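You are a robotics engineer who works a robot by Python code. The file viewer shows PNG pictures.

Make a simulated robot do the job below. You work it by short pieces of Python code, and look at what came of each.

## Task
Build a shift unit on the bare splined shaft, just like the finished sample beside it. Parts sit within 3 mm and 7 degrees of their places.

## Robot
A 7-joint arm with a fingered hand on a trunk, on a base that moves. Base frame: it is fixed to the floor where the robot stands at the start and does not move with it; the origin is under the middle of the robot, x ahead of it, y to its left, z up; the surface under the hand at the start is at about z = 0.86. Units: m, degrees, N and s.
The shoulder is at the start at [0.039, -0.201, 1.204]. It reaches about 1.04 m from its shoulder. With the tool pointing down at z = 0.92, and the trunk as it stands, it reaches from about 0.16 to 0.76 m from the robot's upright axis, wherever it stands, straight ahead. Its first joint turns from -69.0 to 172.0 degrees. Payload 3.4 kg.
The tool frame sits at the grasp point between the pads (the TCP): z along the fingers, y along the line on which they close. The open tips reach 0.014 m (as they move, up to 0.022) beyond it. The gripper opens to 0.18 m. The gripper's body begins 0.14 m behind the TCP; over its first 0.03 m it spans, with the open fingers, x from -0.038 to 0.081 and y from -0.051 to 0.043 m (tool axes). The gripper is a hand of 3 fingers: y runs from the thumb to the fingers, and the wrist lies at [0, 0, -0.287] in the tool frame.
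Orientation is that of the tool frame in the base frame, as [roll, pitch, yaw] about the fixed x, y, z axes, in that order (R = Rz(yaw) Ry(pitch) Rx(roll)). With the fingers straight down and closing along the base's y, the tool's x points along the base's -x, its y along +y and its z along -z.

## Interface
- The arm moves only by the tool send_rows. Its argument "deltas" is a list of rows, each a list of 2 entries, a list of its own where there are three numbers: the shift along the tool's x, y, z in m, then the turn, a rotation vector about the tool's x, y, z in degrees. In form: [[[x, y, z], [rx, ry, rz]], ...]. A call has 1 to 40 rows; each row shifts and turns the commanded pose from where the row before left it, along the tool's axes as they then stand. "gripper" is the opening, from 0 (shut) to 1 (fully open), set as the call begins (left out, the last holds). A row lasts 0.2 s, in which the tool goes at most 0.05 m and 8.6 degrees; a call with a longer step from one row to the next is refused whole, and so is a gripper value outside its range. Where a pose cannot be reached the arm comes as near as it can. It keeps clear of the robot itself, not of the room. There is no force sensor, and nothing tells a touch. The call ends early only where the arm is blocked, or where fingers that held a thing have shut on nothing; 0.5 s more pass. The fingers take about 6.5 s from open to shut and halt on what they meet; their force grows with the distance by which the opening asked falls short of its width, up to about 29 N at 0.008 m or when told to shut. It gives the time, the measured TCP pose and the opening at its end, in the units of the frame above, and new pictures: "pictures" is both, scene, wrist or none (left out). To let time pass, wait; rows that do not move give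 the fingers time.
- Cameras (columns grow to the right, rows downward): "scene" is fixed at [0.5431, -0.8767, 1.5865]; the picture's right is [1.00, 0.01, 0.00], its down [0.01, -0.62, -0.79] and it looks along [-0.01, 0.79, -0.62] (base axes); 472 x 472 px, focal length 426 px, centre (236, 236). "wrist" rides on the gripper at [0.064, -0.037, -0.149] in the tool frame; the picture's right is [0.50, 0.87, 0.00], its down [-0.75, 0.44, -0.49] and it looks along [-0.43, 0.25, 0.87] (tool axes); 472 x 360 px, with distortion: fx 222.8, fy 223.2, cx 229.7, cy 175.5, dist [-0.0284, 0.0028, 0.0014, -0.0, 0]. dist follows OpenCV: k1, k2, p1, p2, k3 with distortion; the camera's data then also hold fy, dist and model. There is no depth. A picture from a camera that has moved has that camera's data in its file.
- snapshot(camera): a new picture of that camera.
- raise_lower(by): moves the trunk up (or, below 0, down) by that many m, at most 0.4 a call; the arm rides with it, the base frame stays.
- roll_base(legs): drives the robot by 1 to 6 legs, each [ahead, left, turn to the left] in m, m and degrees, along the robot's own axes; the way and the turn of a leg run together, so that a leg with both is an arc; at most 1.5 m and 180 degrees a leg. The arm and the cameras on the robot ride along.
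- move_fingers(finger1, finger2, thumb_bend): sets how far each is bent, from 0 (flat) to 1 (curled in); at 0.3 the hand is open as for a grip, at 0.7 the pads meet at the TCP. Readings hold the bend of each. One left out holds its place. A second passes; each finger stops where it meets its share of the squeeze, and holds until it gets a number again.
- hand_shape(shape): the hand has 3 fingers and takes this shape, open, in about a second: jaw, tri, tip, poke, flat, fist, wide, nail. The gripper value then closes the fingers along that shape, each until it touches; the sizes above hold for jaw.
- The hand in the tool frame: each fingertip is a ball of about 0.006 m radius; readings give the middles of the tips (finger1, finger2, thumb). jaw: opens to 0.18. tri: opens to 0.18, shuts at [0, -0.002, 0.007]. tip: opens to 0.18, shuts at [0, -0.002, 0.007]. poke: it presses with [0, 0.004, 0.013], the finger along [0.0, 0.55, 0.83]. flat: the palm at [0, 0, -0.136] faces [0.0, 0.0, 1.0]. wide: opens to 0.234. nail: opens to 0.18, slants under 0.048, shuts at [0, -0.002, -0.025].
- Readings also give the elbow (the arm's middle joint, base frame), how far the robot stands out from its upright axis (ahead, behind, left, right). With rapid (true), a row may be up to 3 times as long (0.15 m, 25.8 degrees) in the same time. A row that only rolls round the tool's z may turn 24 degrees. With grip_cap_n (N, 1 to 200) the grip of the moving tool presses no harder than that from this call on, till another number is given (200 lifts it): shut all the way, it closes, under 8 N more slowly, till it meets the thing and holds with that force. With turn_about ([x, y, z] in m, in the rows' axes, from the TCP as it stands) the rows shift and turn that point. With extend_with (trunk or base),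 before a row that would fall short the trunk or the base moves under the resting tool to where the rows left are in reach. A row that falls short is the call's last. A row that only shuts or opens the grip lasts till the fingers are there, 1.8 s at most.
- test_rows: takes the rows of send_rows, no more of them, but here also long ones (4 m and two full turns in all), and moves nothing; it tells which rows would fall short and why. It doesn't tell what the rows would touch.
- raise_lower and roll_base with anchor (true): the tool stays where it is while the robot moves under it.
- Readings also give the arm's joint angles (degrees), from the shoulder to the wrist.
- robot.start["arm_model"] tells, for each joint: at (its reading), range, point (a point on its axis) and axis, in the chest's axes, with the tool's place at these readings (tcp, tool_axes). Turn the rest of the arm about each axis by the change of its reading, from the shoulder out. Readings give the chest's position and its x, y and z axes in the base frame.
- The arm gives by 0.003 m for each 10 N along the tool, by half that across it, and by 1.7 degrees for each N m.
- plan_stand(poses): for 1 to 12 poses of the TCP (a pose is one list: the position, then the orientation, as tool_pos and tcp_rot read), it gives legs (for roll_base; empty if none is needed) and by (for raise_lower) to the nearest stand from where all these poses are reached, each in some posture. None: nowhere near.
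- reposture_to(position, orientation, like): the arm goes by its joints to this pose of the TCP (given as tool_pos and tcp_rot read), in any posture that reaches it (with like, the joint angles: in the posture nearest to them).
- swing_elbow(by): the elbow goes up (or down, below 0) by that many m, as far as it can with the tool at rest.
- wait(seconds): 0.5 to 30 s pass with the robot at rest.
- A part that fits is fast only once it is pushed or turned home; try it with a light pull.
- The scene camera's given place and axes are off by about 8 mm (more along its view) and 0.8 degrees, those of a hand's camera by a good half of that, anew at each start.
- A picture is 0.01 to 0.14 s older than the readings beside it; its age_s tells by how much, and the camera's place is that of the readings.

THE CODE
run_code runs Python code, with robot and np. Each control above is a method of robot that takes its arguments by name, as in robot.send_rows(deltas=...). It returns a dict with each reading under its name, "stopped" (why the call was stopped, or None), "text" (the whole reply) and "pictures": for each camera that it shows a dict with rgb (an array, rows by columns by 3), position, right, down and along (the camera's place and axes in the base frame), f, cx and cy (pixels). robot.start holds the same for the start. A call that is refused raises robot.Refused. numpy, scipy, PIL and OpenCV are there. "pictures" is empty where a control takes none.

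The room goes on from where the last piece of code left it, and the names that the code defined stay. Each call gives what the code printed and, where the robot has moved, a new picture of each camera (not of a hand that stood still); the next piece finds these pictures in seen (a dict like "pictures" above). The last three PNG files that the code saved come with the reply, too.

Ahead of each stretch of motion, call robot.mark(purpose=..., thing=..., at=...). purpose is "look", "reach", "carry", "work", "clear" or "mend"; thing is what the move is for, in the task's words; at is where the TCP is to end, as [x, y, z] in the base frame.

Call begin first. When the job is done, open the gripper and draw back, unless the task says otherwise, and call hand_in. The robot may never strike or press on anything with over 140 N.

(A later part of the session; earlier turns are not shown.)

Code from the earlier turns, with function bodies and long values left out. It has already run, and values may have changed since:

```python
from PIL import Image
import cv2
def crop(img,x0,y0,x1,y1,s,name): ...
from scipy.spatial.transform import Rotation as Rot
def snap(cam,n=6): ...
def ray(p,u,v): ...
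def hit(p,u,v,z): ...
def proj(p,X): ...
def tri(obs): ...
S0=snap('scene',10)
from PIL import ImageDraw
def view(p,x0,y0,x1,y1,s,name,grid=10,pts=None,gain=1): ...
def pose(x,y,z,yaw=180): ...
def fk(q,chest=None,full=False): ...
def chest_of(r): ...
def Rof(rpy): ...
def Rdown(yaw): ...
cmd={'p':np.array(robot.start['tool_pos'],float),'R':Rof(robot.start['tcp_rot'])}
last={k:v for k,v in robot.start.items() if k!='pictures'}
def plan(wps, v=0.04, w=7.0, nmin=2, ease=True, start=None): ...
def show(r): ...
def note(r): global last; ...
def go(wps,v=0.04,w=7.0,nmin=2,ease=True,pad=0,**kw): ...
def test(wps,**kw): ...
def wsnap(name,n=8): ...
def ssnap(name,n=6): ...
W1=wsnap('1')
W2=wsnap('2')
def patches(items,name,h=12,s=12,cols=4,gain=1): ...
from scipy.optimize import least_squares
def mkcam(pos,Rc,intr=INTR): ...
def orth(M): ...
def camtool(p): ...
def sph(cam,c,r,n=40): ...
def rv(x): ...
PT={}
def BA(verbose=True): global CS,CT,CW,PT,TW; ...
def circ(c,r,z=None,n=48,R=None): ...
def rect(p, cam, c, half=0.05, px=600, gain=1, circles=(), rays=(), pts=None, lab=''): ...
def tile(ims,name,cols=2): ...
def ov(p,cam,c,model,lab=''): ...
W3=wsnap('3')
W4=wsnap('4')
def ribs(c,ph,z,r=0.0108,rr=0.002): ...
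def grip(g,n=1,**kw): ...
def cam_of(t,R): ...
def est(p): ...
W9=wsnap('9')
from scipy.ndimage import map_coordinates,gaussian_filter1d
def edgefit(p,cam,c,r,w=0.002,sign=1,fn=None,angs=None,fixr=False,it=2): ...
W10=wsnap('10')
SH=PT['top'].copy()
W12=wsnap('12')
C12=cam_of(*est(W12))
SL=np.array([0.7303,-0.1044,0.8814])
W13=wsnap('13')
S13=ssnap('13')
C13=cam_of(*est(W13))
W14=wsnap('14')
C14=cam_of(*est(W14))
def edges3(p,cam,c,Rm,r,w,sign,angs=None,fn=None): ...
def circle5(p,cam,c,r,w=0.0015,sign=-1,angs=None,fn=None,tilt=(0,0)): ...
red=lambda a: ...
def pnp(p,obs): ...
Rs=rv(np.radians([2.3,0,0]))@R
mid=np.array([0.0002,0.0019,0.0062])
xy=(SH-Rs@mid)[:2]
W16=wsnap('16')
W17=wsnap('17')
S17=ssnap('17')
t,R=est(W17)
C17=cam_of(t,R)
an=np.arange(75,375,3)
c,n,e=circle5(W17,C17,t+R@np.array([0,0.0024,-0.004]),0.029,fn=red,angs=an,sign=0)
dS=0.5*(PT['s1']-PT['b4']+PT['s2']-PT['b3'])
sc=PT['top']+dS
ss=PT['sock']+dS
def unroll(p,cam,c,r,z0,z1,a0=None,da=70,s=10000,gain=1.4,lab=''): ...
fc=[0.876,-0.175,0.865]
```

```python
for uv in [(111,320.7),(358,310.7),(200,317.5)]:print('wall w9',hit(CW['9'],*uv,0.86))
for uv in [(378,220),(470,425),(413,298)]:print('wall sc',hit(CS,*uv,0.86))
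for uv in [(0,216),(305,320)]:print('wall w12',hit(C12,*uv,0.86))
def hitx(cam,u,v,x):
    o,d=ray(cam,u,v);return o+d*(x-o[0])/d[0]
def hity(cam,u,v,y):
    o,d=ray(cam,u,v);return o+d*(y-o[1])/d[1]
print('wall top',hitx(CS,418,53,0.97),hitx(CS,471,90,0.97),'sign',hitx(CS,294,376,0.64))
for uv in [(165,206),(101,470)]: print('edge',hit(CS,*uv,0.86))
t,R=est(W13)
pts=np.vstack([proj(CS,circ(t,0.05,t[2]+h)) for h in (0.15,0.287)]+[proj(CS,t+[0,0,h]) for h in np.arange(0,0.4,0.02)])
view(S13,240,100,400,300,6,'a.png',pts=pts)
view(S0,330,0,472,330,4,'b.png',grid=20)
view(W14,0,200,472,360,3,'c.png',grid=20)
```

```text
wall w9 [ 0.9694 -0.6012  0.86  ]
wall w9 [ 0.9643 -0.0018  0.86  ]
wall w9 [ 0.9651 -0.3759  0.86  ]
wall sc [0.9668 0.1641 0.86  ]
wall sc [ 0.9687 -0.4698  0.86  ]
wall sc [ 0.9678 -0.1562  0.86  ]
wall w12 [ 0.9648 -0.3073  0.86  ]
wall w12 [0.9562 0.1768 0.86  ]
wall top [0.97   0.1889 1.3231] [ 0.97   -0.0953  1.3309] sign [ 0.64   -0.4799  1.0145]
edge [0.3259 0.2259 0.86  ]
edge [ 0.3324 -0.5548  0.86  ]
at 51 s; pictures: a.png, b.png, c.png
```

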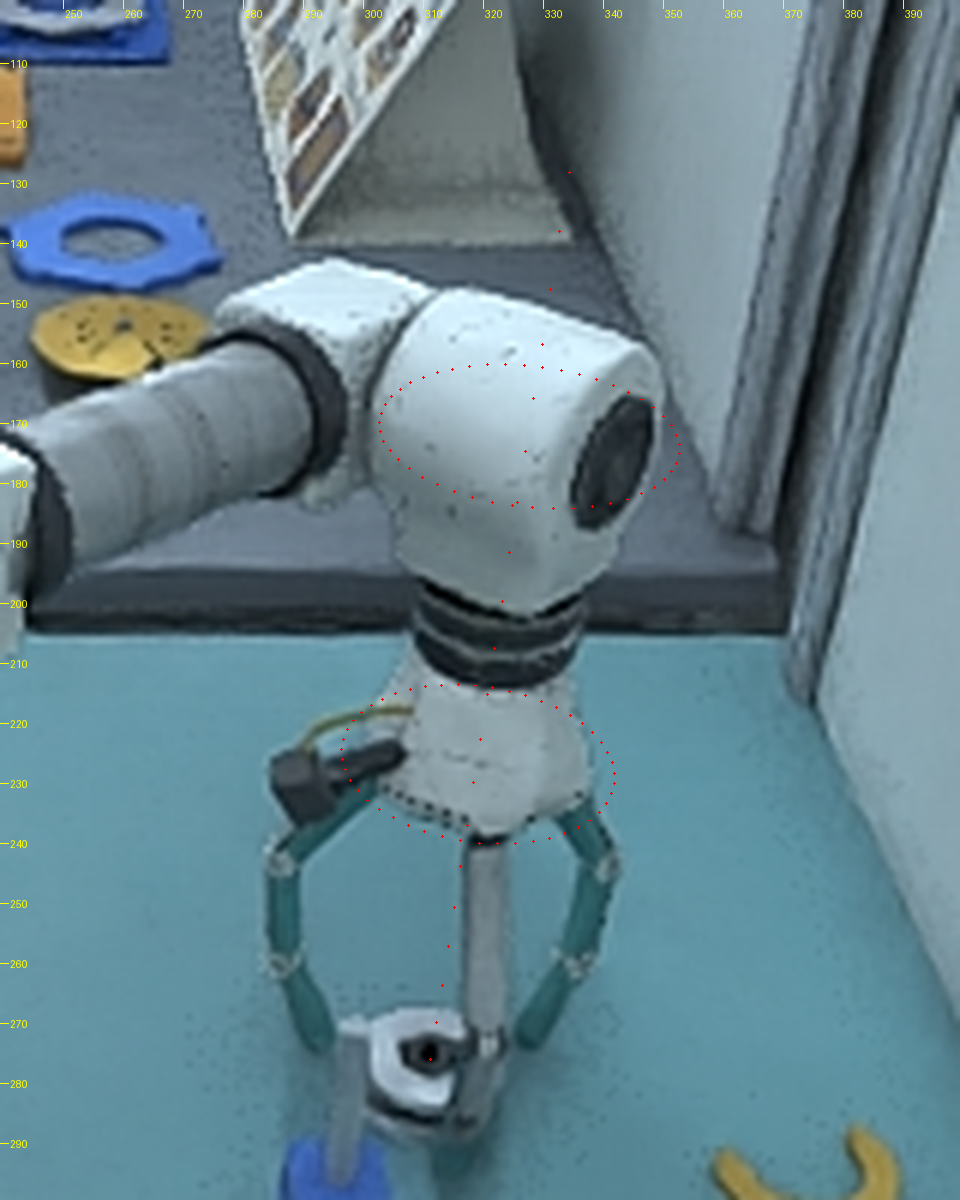

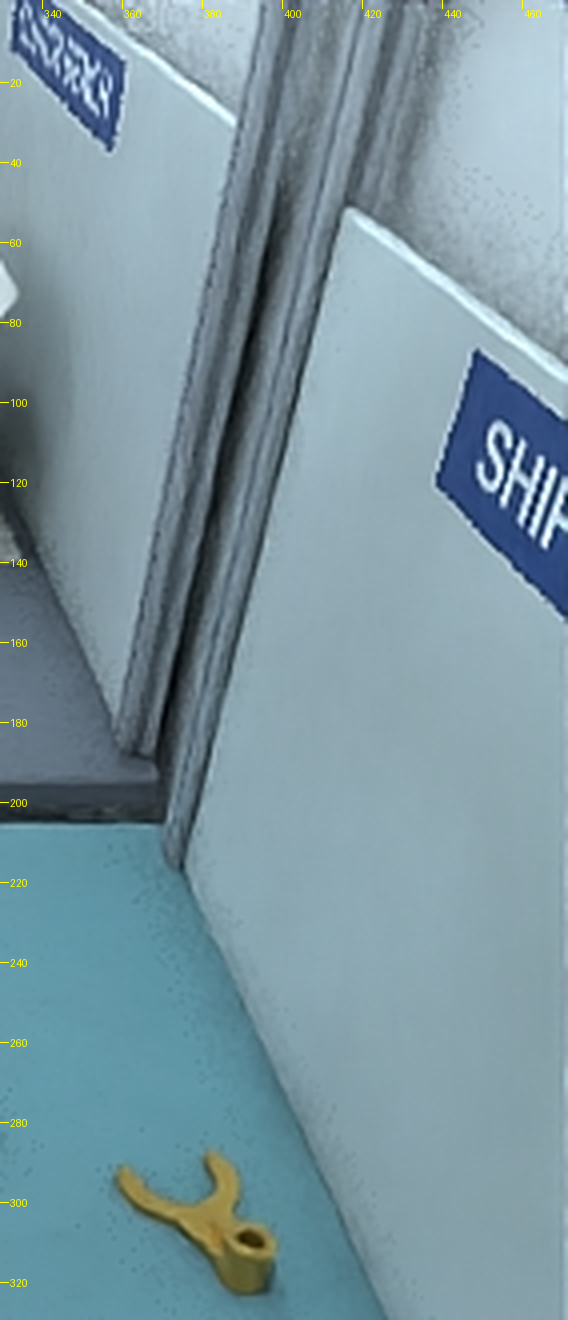

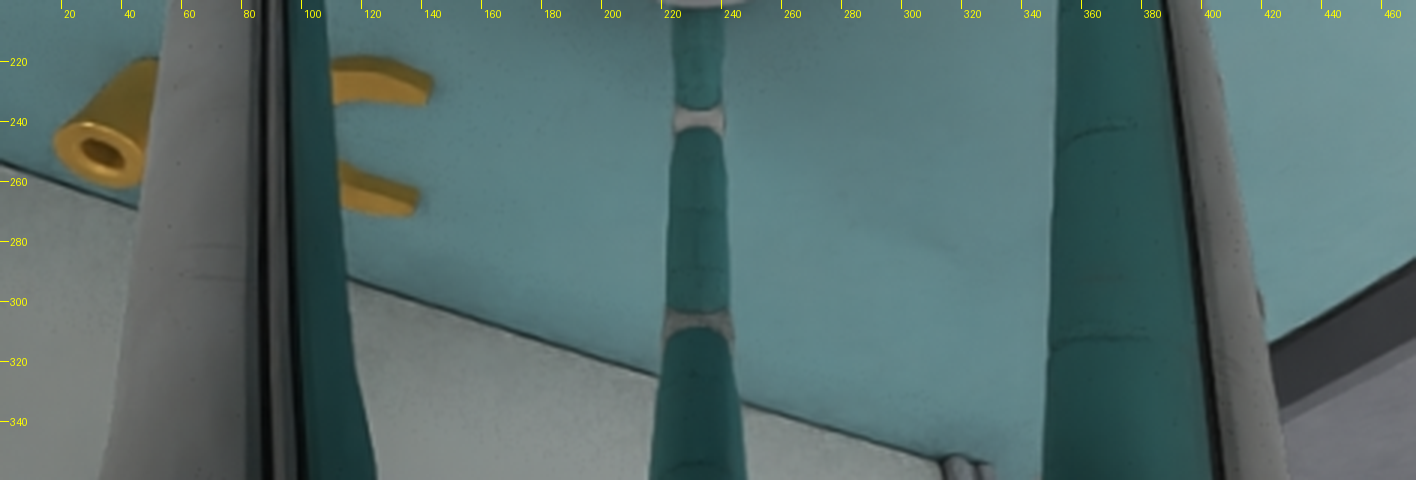

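```python
robot.mark(purpose='clear',thing='sleeve',at=[xy[0],xy[1],1.01])
go([([*xy,0.9285],None)],nmin=1,gripper=0.41,pad=5)
W18=wsnap('18');S18=ssnap('18');t,R=est(W18);C18=cam_of(t,R)
print('sleeve',circle5(W18,C18,[SH[0],SH[1],0.934],0.029,fn=red,angs=an,sign=0))
assert last['opening']>0.07
FB=PT['boss'].copy()
robot.mark(purpose='reach',thing='shift fork',at=[FB[0],FB[1],0.883])
go([([*xy,0.975],None),([0.50,-0.257,1.012],Rdown(189)),([0.58,-0.175,1.03],Rdown(191)),([0.68,-0.105,1.01],Rdown(194)),([0.715,-0.10,0.95],Rdown(194))],v=0.035)
S19=ssnap('19')
b0=np.array(last['robot x, y, heading']);p0=np.array(last['tool_pos'])
r=robot.roll_base(legs=[[0.16,-0.12,0]]);note(r);print(r['text'])
W20=wsnap('20');S20=ssnap('20');t,R=est(W20);C20=cam_of(t,R);print(t)
tile([rect(W20,C20,[0.88,-0.18,0.866],0.07,600),rect(W20,C20,[FB[0],FB[1],0.888],0.03,600,circles=[0.006,0.0125])],'a.png')
view(S19,165,260,255,370,9,'b.png')
```

```text
t 52.9 stop None pos [0.4943, -0.2636, 0.9275] rot [177.8, 0.2, -170.9] open 0.074 | cmd [ 0.494  -0.2625  0.9285] err mm [ 0.3015 -1.0898 -1.    ]
  tips [[0.0385, 0.0211, 0.0068], [-0.0381, 0.0215, 0.0072], [0.0002, -0.0434, 0.0069]] bend [0.54, 0.53, 0.53] q [99.8, 64.1, -95.1, 125.5, 93.5, -87.2, -37.8] elbow [0.2333, -0.5324, 1.2227] chest [0.0209, -0.0059, 1.2067] base [0.0012, -0.0046, -0.1]
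sleeve (array([ 0.4939, -0.2601,  0.9338]), array([ 0.0071, -0.0105,  0.9999]), np.float64(0.11011164247928112))
t 56.2 stop None pos [0.7137, -0.099, 0.9486] rot [-179.8, -0.1, -165.9] open 0.074 | cmd [ 0.715 -0.1    0.95 ] err mm [-1.3  1.  -1.4]
  tips [[0.0385, 0.0211, 0.0068], [-0.0381, 0.0215, 0.0072], [0.0002, -0.0434, 0.0069]] bend [0.54, 0.54, 0.54] q [97.4, 20.8, -92.2, 71.6, 93.4, -90.6, -53.3] elbow [0.4065, -0.308, 1.2346] chest [0.0225, -0.0023, 1.2102] base [0.0012, -0.0046, -0.1]
t 58.3 stop None pos [0.8735, -0.2201, 0.9489] rot [-179.8, 0.0, -165.9] open 0.074 | cmd [ 0.715 -0.1    0.95 ] err mm [ 158.5 -120.1   -1.1]
  tips [[0.0385, 0.0211, 0.0068], [-0.0381, 0.0215, 0.0072], [0.0002, -0.0434, 0.0069]] bend [0.54, 0.54, 0.54] q [97.4, 20.9, -92.2, 71.7, 93.4, -90.6, -53.2] elbow [0.5673, -0.4284, 1.2338] chest [0.1821, -0.1251, 1.2102] base [0.1622, -0.1209, 0.0]
time_s: 58.3
tool_pos: [0.8735, -0.2201, 0.9489]
tcp_rot: [-179.8, 0.0, -165.9]
opening: 0.074
shape: jaw
bend: [0.54, 0.54, 0.54]
fingertips: [[0.0385, 0.0211, 0.0068], [-0.0381, 0.0215, 0.0072], [0.0002, -0.0434, 0.0069]]
joint angles: [97.4, 20.9, -92.2, 71.7, 93.4, -90.6, -53.2]
elbow: [0.5673, -0.4284, 1.2338]
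trunk travel left (down, up): [-0.317, 0.226]
robot x, y, heading: [0.1622, -0.1209, 0.0]
stands out: [0.778, 0.277, 0.268, 0.386]
chest position: [0.1821, -0.1251, 1.2102]
chest axes: [[0.998, 0.0016, -0.0626], [-0.0014, 1.0, 0.0031], [0.0626, -0.003, 0.998]]
[ 0.8736 -0.2209  0.9487]
at 58 s; pictures: scene, wrist, a.png, b.png
```

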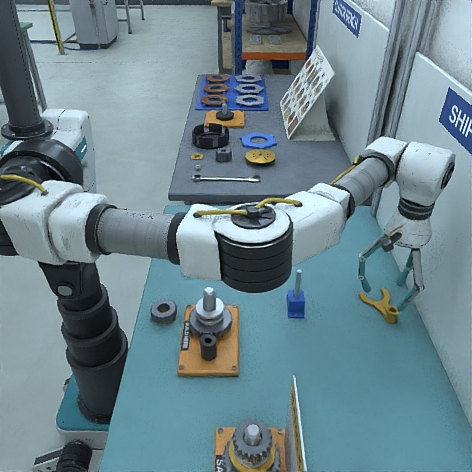

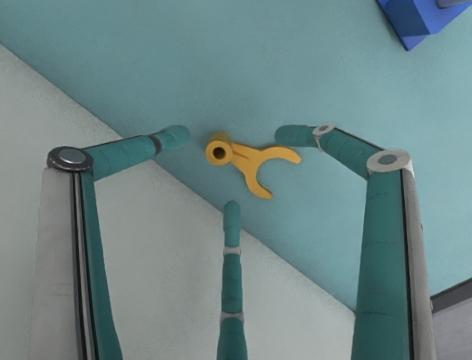

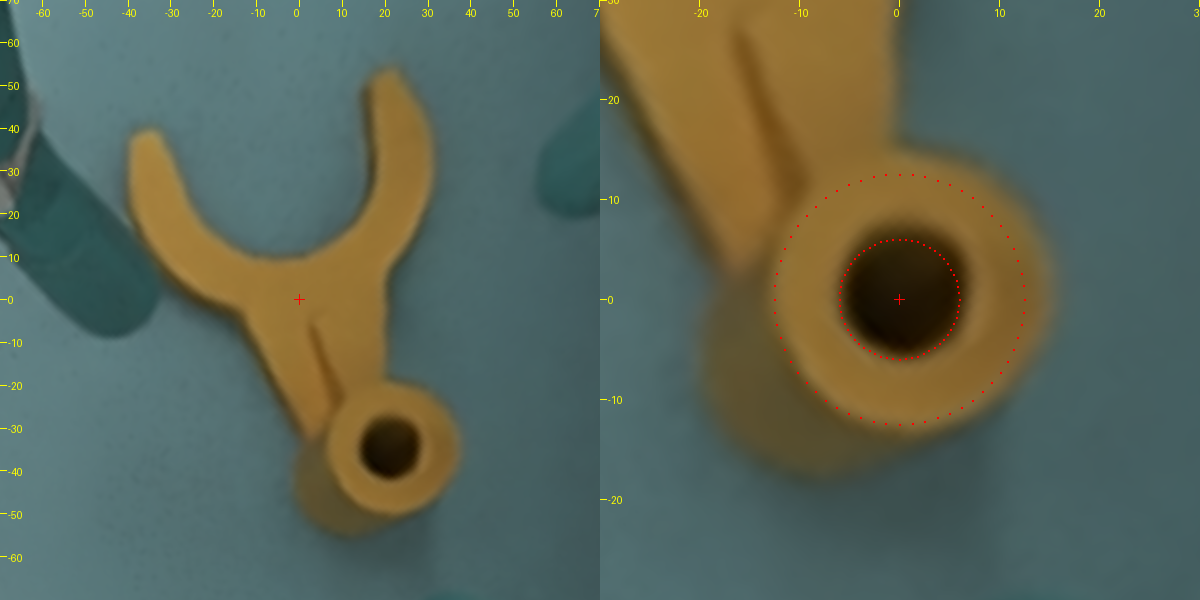

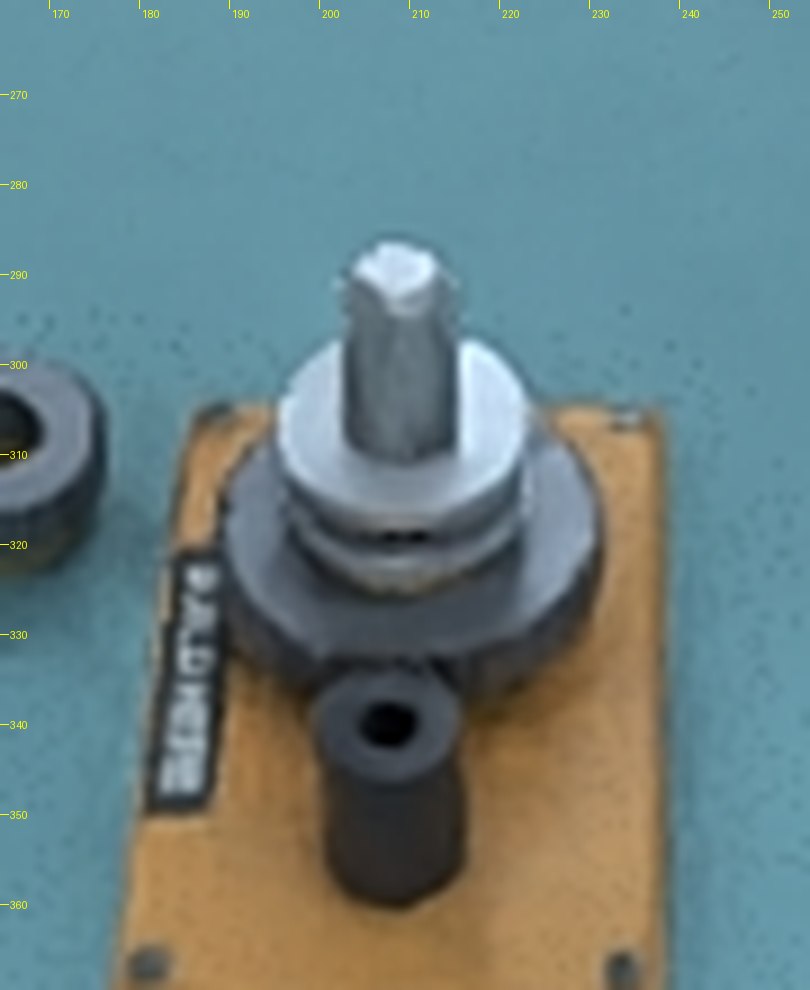

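```python
cmd['p'],cmd['R']=t.copy(),orth(0.5*(R+Rdown(194)))
FB=np.array([0.8936,-0.2201,0.888])
go([([FB[0]-0.001,FB[1],0.915],Rdown(193.5)),([FB[0],FB[1],0.883],None)],v=0.012,gripper=0.30)
W21=wsnap('21');S21=ssnap('21');t,R=est(W21);C21=cam_of(t,R);print(t)
tile([rect(W21,C21,[0.88,-0.18,0.866],0.07,600),rect(W21,C21,FB,0.03,600,circles=[0.006,0.0138])],'a.png')
view(S21,340,140,472,340,6,'b.png')
```

```text
t 61.0 stop None pos [0.8926, -0.2215, 0.8823] rot [180.0, -0.2, -166.3] open 0.0534 | cmd [ 0.8936 -0.2201  0.883 ] err mm [-1.  -1.4 -0.7]
  tips [[0.0292, 0.0168, 0.007], [-0.0282, 0.0162, 0.0066], [0.0002, -0.0326, 0.0072]] bend [0.58, 0.58, 0.58] q [91.7, 17.5, -92.9, 64.2, 89.8, -86.3, -56.8] elbow [0.5747, -0.4084, 1.1971] chest [0.1822, -0.1246, 1.2102] base [0.1622, -0.1207, 0.0]
[ 0.8924 -0.2213  0.8822]
at 61 s; pictures: scene, wrist, a.png, b.png
```

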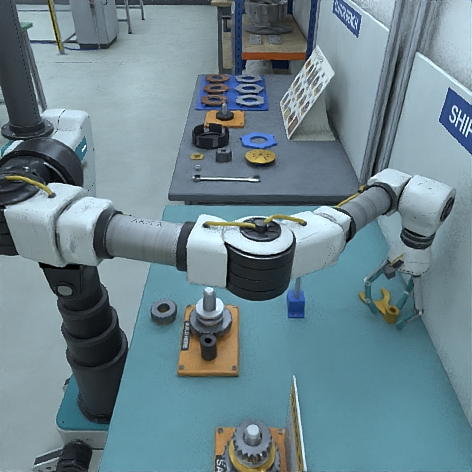

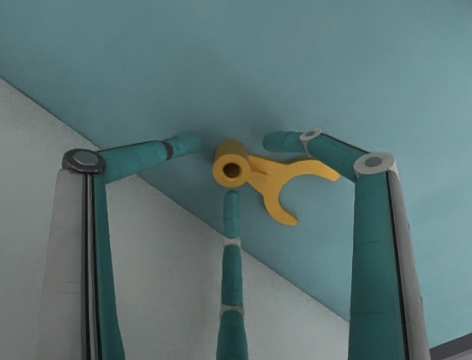

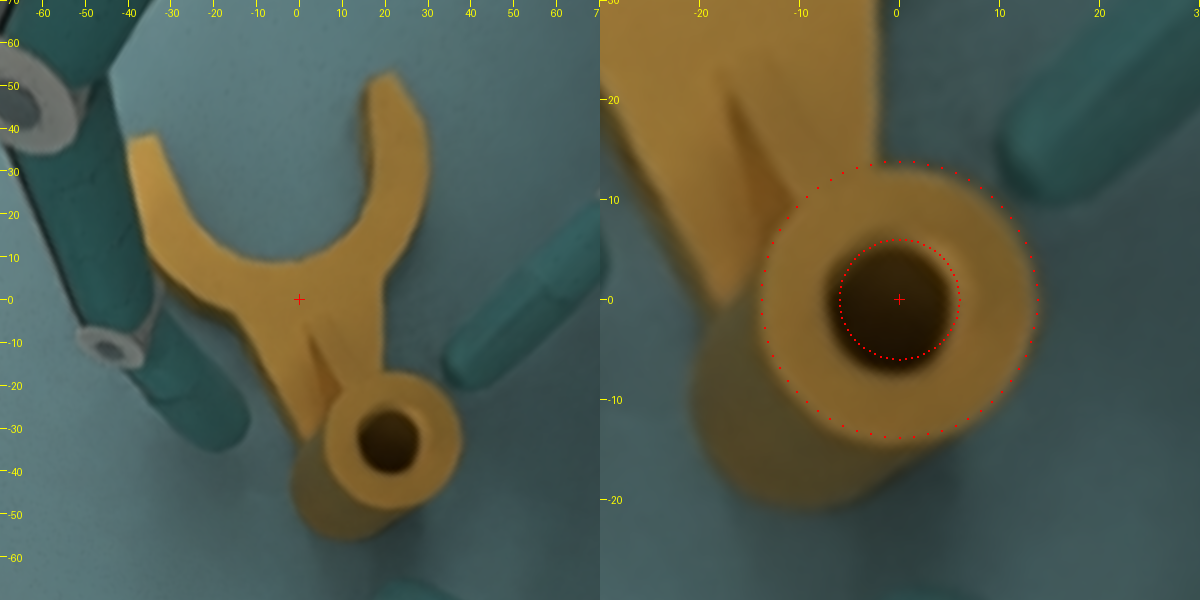

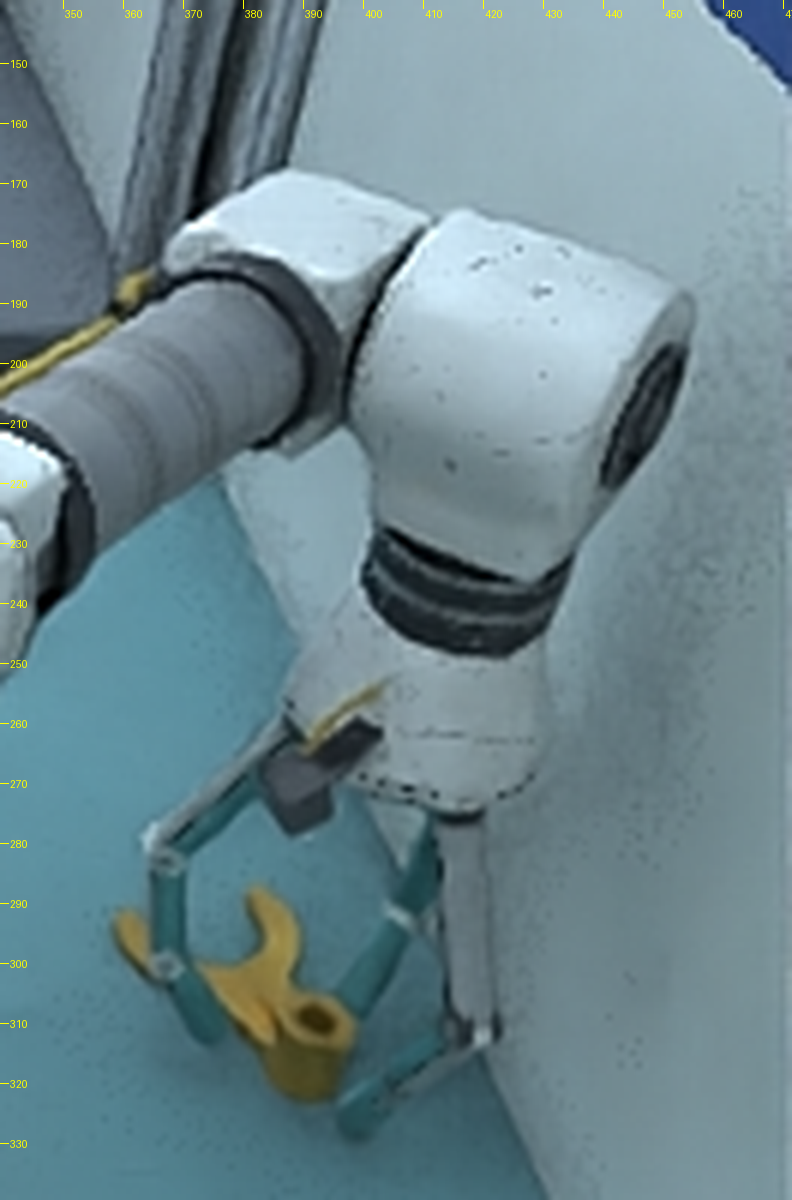

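```python
grip(0.10,grip_cap_n=20)
W22=wsnap('22');S22=ssnap('22');t,R=est(W22);C22=cam_of(t,R);print(t)
tile([rect(W22,C22,[0.88,-0.18,0.866],0.07,600),rect(W22,C22,FB,0.03,600,circles=[0.006,0.0138])],'a.png')
patches([(W21,265,180,'21'),(W22,265,180,'22')],'b.png',h=80,s=4,gain=1.3)
patches([(S21,380,305,'21'),(S22,380,305,'22')],'c.png',h=30,s=10,gain=1.3)
```

```text
t 62.4 stop None pos [0.8927, -0.2213, 0.8818] rot [180.0, -0.2, -166.4] open 0.0263 | cmd [ 0.8936 -0.2201  0.883 ] err mm [-0.9 -1.2 -1.2]
  tips [[0.0146, 0.0084, 0.0064], [-0.0143, 0.0103, 0.0063], [-0.0002, -0.0166, 0.0057]] bend [0.66, 0.65, 0.64] q [91.6, 17.5, -92.9, 64.1, 89.8, -86.3, -56.8] elbow [0.5755, -0.4079, 1.1983] chest [0.1824, -0.1246, 1.2101] base [0.1622, -0.1206, 0.0]
[ 0.8926 -0.221   0.8818]
at 62 s; pictures: scene, wrist, a.png, b.png, c.png
```

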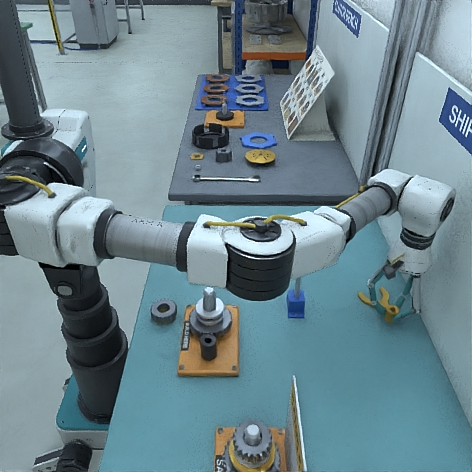

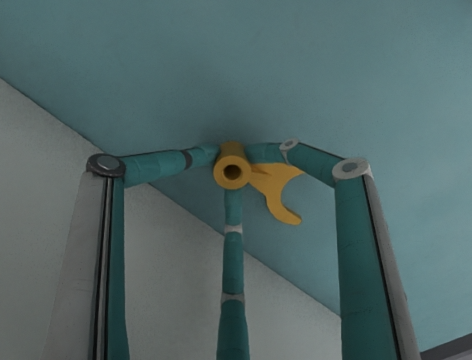

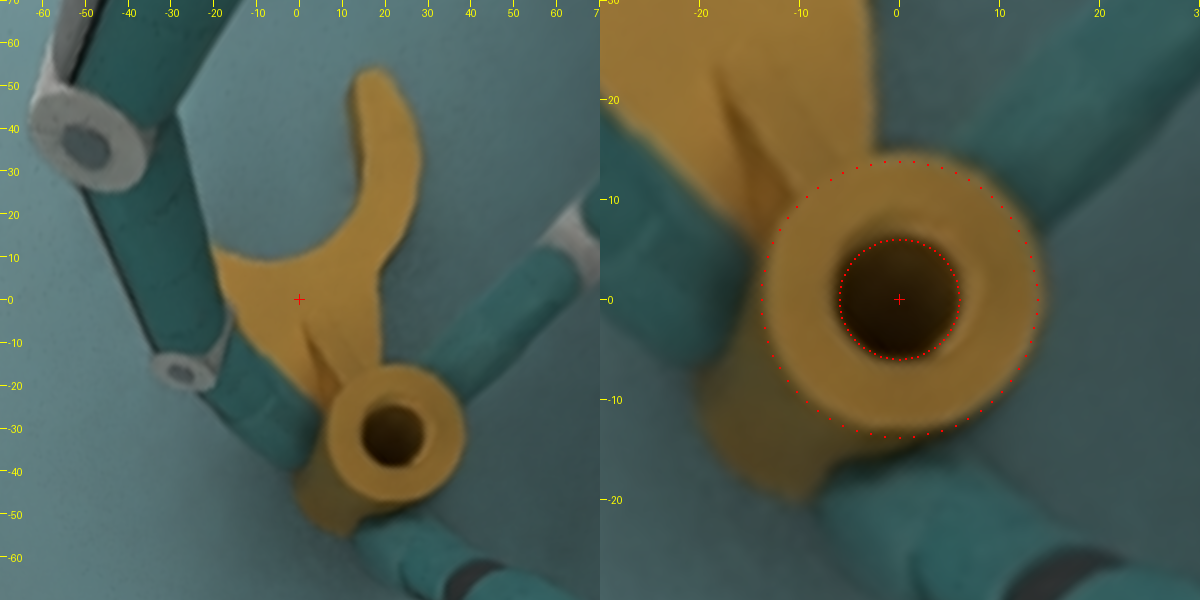

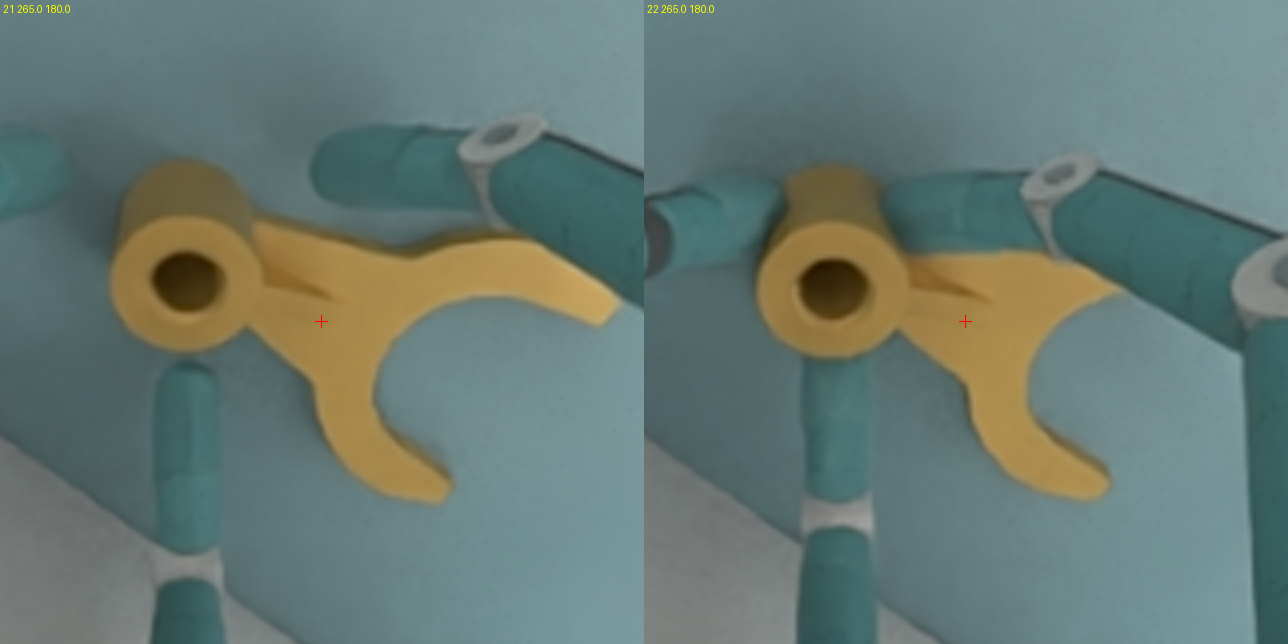

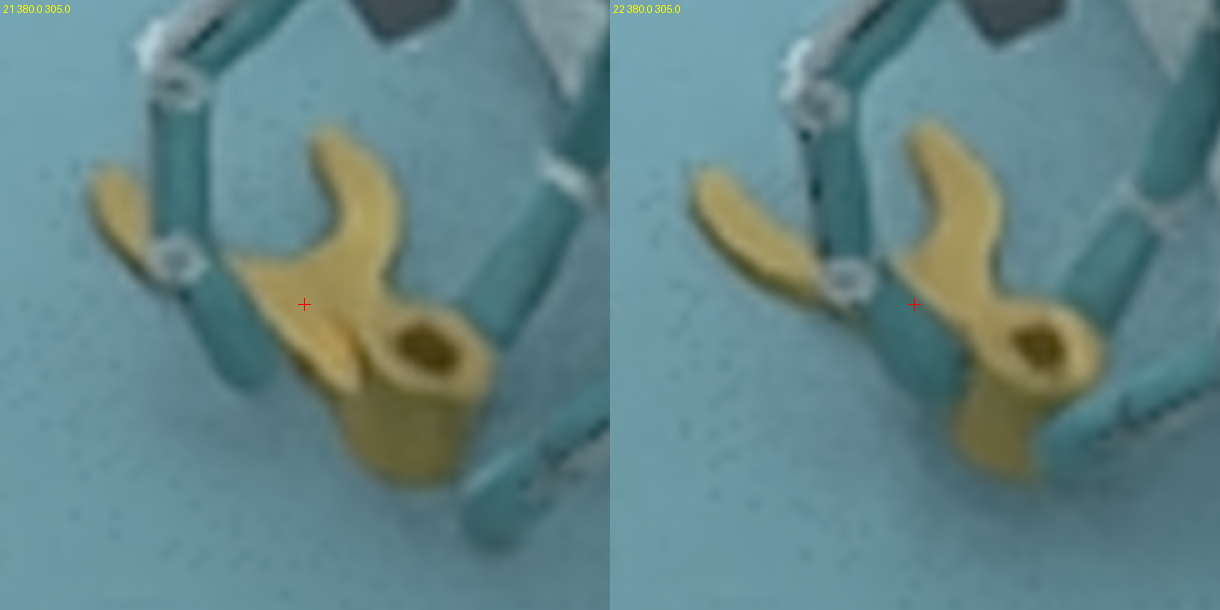

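```python
SK=PT['sock'].copy()
robot.mark(purpose='carry',thing='shift fork',at=[SK[0],SK[1],0.942])
cmd['p']=t.copy()
go([([0.888,-0.225,0.92],Rdown(193.5)),([0.86,-0.30,0.965],Rdown(186)),([0.81,-0.375,0.968],Rdown(178.5))],v=0.028)
W23=wsnap('23');S23=ssnap('23')
assert last['opening']>0.02 and not last['stopped']
patches([(W22,265,180,'22'),(W23,265,180,'23')],'b.png',h=80,s=4,gain=1.3)
```

```text
t 64.7 stop None pos [0.8108, -0.377, 0.9678] rot [-179.9, -0.1, 178.7] open 0.0268 | cmd [ 0.81  -0.375  0.968] err mm [ 0.8 -2.  -0.2]
  tips [[0.0131, 0.009, 0.0064], [-0.0151, 0.0088, 0.006], [-0.0002, -0.0166, 0.0057]] bend [0.66, 0.65, 0.64] q [99.3, 44.0, -91.5, 91.6, 94.1, -92.8, -41.0] elbow [0.4936, -0.5663, 1.2403] chest [0.1825, -0.1269, 1.2119] base [0.1622, -0.1206, 0.0]
at 65 s; pictures: scene, wrist, b.png
```

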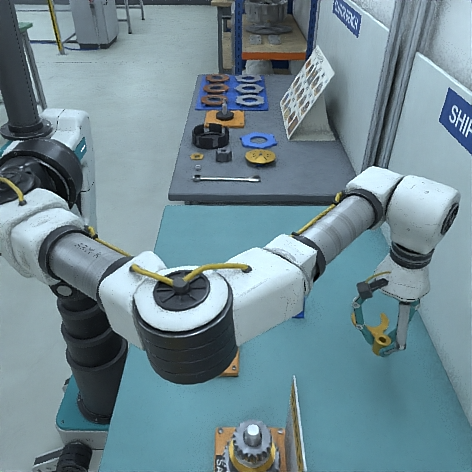

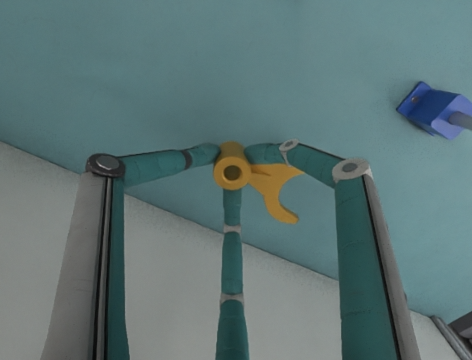

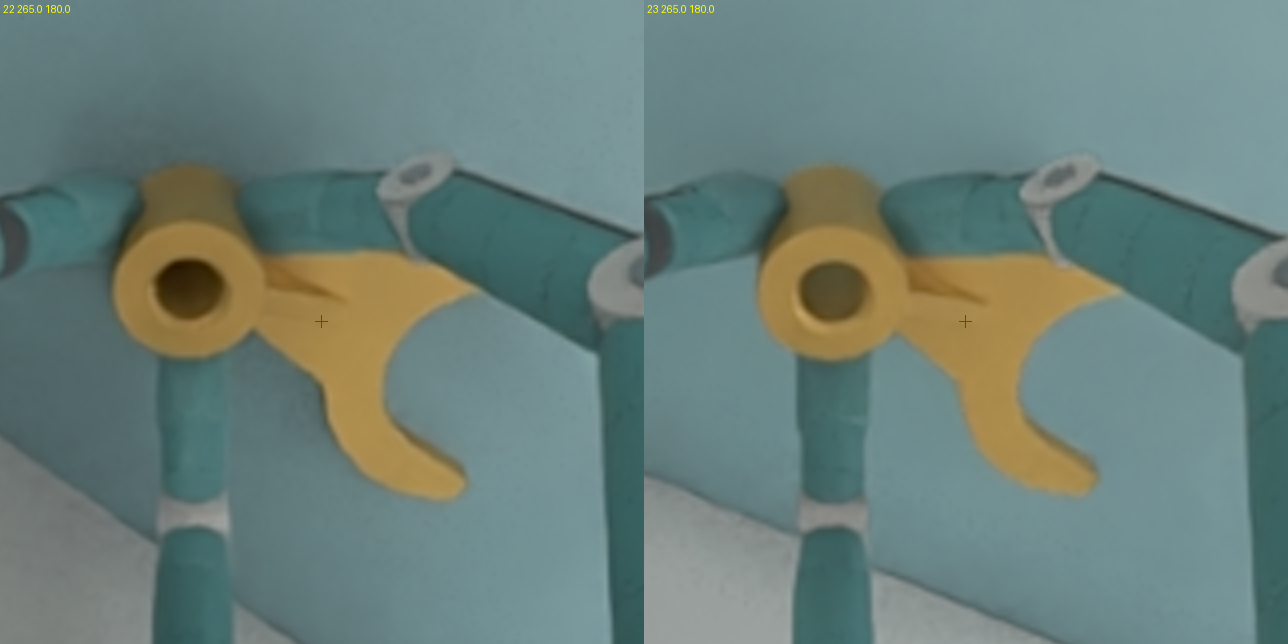

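```python
FP=dict(ri=0.0235,ro=0.0345,L=0.0135,xi=0.026,xo=0.032,w0=0.008,w1=0.017,th=0.006,rb=0.014,hb=0.028,D=0.075)
def fork_outline(q):
    D=q['D'];y1=D-np.sqrt(q['ro']**2-q['w1']**2);a1=np.arcsin(q['w1']/q['ro'])
    seg=lambda a,b,n:np.linspace(a,b,n,endpoint=False)
    a=seg(a1,np.pi/2,16);b=seg(np.pi/2,0,18)
    h=np.vstack([seg([q['w0'],0],[q['w1'],y1],20),np.c_[q['ro']*np.sin(a),D-q['ro']*np.cos(a)],seg([q['ro'],D],[q['xo'],D+q['L']],7),seg([q['xo'],D+q['L']],[q['xi'],D+q['L']],6),seg([q['xi'],D+q['L']],[q['ri'],D],7),np.c_[q['ri']*np.sin(b),D-q['ri']*np.cos(b)]])
    return np.vstack([h,[[0,D-q['ri']]],(h*[-1,1])[::-1]])
def fork_loops(q):
    o=fork_outline(q);t=np.linspace(0,2*np.pi,48,endpoint=False);c=q['rb']*np.c_[np.cos(t),np.sin(t)]
    z=lambda a,h:np.c_[a,np.full(len(a),h)]
    return [z(o,0),z(o,q['th']),z(c,0),z(c,q['hb'])]
def fork_pts(q):
    L=fork_loops(q);M=np.vstack([(l+np.roll(l,-1,0))/2 for l in L]);T=np.vstack([np.roll(l,-1,0)-l for l in L]);return M,T
def fork_meas(p,cam,q,t,R,w=2.5):
    L=[proj(cam,t+l@R.T) for l in fork_loops(q)];s=4;mask=np.zeros((p['rgb'].shape[0]*s,p['rgb'].shape[1]*s),np.uint8)
    I=lambda a:np.round(np.array(a)*s).astype(np.int32)
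    for a,b in ((L[0],L[1]),(L[2],L[3])):
        cv2.fillPoly(mask,[I(a)],1);cv2.fillPoly(mask,[I(b)],1)
        for i in range(len(a)):cv2.fillPoly(mask,[I([a[i-1],a[i],b[i],b[i-1]])],1)
    M,T=fork_pts(q);uv=proj(cam,t+M@R.T);d=proj(cam,t+(M+T*0.1)@R.T)-uv;d/=np.linalg.norm(d,axis=1)[:,None];n=np.c_[-d[:,1],d[:,0]]
    mm=lambda u:map_coordinates(mask,[u[:,1]*s,u[:,0]*s],order=0)
    ok=(mm(uv+0.45*n)==0)&(mm(uv+2.5*n)==0)&(mm(uv-1.5*n)==1)
    Y=p['f32'][...,0]-0.5*p['f32'][...,2];yel=p['f32'][...,0]-p['f32'][...,2]
    idx=[];E=[]
    for i in np.where(ok)[0]:
        ss=np.linspace(-w-2,w+2,91);u=uv[i]+np.outer(ss,n[i]);v=map_coordinates(Y,[u[:,1],u[:,0]],order=1);g=-gaussian_filter1d(v,7,order=1,mode='nearest');j=np.argmax(g)
        y=map_coordinates(yel,[u[:,1],u[:,0]],order=1)
        if abs(ss[j])<w and y[max(0,j-15)]>25 and y[min(90,j+20)]<20: idx.append(i);E.append(u[j])
    return np.array(idx),np.array(E),n[idx]
# calibrate shape on the table
tv=[(W21,C21),(W20,C20),(W12,C12),(W13,C13),(S0,CS)]
keys=[k for k in FP if k!='D']
x=np.r_[[FP[k] for k in keys],np.radians(13.5),np.tile([0.8932,-0.2205],len(tv))]
def up(x):
    q=dict(FP);q.update(zip(keys,x[:len(keys)]));R=rv([0,0,x[len(keys)]]);return q,R,[np.r_[a,0.8605] for a in x[len(keys)+1:].reshape(-1,2)]
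for it in range(4):
    q,R,ts=up(x);ms=[fork_meas(p,c,q,t_,R,2.5 if it<2 else 1.2) for (p,c),t_ in zip(tv,ts)]
    def res(x):
        q,R,ts=up(x);M,_=fork_pts(q)
        return np.concatenate([((proj(c,t_+M[i]@R.T)-E)*n).sum(1) for (p,c),t_,(i,E,n) in zip(tv,ts,ms)])
    s=least_squares(res,x,loss='cauchy',f_scale=0.4,x_scale=0.001);x=s.x
q,R,ts=up(x);print({k:round(v*1000,2) for k,v in q.items()},np.degrees(x[len(keys)]),ts,np.median(np.abs(s.fun)),[len(m[0]) for m in ms])
FQ=q
def fov(p,c,t,R,lab=''):
    M,_=fork_pts(FQ);u=proj(c,t+M@R.T);m=(u.max(0)+u.min(0))/2;return (p,m[0],m[1],lab,u[::2])
patches([fov(p,c,t_,R) for (p,c),t_ in zip(tv[:4],ts)],'a.png',h=68,s=5,cols=2)
def fork_fit(views,t,R,zprior=None):
    for it in range(5):
        ms=[fork_meas(p,c,FQ,t,R,[4,3,2,1.2,1.0][it]) for p,c in views];M,_=fork_pts(FQ)
        def res(x):
            R2=rv(x[3:])@R
            o=[((proj(c,t+x[:3]+M[i]@R2.T)-E)*n).sum(1) for (p,c),(i,E,n) in zip(views,ms)]
            if zprior is not None:o.append(np.full(25,(t[2]+x[2]-zprior[0])/zprior[1]*0.3/5))
            return np.concatenate(o)
        s=least_squares(res,np.zeros(6),loss='cauchy',f_scale=0.4,x_scale=[.001]*3+[.02]*3);t=t+s.x[:3];R=rv(s.x[3:])@R
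    sd=0.3*np.sqrt(np.diag(np.linalg.inv(s.jac.T@s.jac)))
    print('fork',t,Rot.from_matrix(R).as_euler('xyz',degrees=True).round(2),'sd',(sd[:3]*1000).round(2),np.degrees(sd[3:]).round(2),'med',np.median(np.abs(s.fun)).round(2),[len(m[0]) for m in ms],'tips dz',(R@[-.028,.088,0])[2].round(4),(R@[.028,.088,0])[2].round(4))
    return t,R
f21=fork_fit([(W21,C21)],ts[0],R)
f22=fork_fit([(W22,C22)],ts[0],rv(np.radians([0,0,15.5])))
t22,R22=est(W22);t23,R23=est(W23);C23=cam_of(t23,R23)
g=(t23+R23@R22.T@(f22[0]-t22),R23@R22.T@f22[1])
f23=fork_fit([(W23,C23)],*g)
f23b=fork_fit([(W23,C23),(S23,CS)],*f23)
print('in tool',R22.T@(f22[0]-t22),R23.T@(f23[0]-t23))
patches([fov(W22,C22,*f22),fov(W23,C23,*f23)],'b.png',h=68,s=5,cols=2)
patches([fov(S22,CS,*f22),fov(S23,CS,*f23)],'c.png',h=28,s=12,cols=2)
```

```text
{'ri': np.float64(23.1), 'ro': np.float64(35.58), 'L': np.float64(14.36), 'xi': np.float64(26.69), 'xo': np.float64(32.62), 'w0': np.float64(6.24), 'w1': np.float64(18.09), 'th': np.float64(3.81), 'rb': np.float64(14.27), 'hb': np.float64(26.7), 'D': 75.0} 13.951719277166408 [array([ 0.8932, -0.2203,  0.8605]), array([ 0.8939, -0.2196,  0.8605]), array([ 0.8944, -0.2207,  0.8605]), array([ 0.8948, -0.2209,  0.8605]), array([ 0.8951, -0.219 ,  0.8605])] 0.19774221387474333 [142, 154, 85, 78, 179]
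fork [ 0.893  -0.2206  0.8613] [-0.07 -0.3  13.93] sd [0.16 0.16 0.39] [0.19 0.19 0.1 ] med 0.19 [135] tips dz -0.0002 0.0
fork [ 0.893  -0.22    0.8626] [-0.5  -0.05 15.78] sd [0.19 0.23 0.52] [0.21 0.35 0.12] med 0.14 [100] tips dz -0.0008 -0.0007
fork [ 0.8105 -0.3763  0.9498] [-2.99  0.53 -0.62] sd [0.27 0.19 0.57] [0.29 0.34 0.13] med 0.14 [95] tips dz -0.0043 -0.0049
fork [ 0.8108 -0.3762  0.9491] [-2.29  1.16 -0.53] sd [0.19 0.15 0.35] [0.19 0.29 0.11] med 0.21 [95, 98] tips dz -0.003 -0.0041
in tool [-0.0007  0.0009  0.0192] [-0.0003 -0.0001  0.0177]
at 65 s; pictures: a.png, b.png, c.png
```

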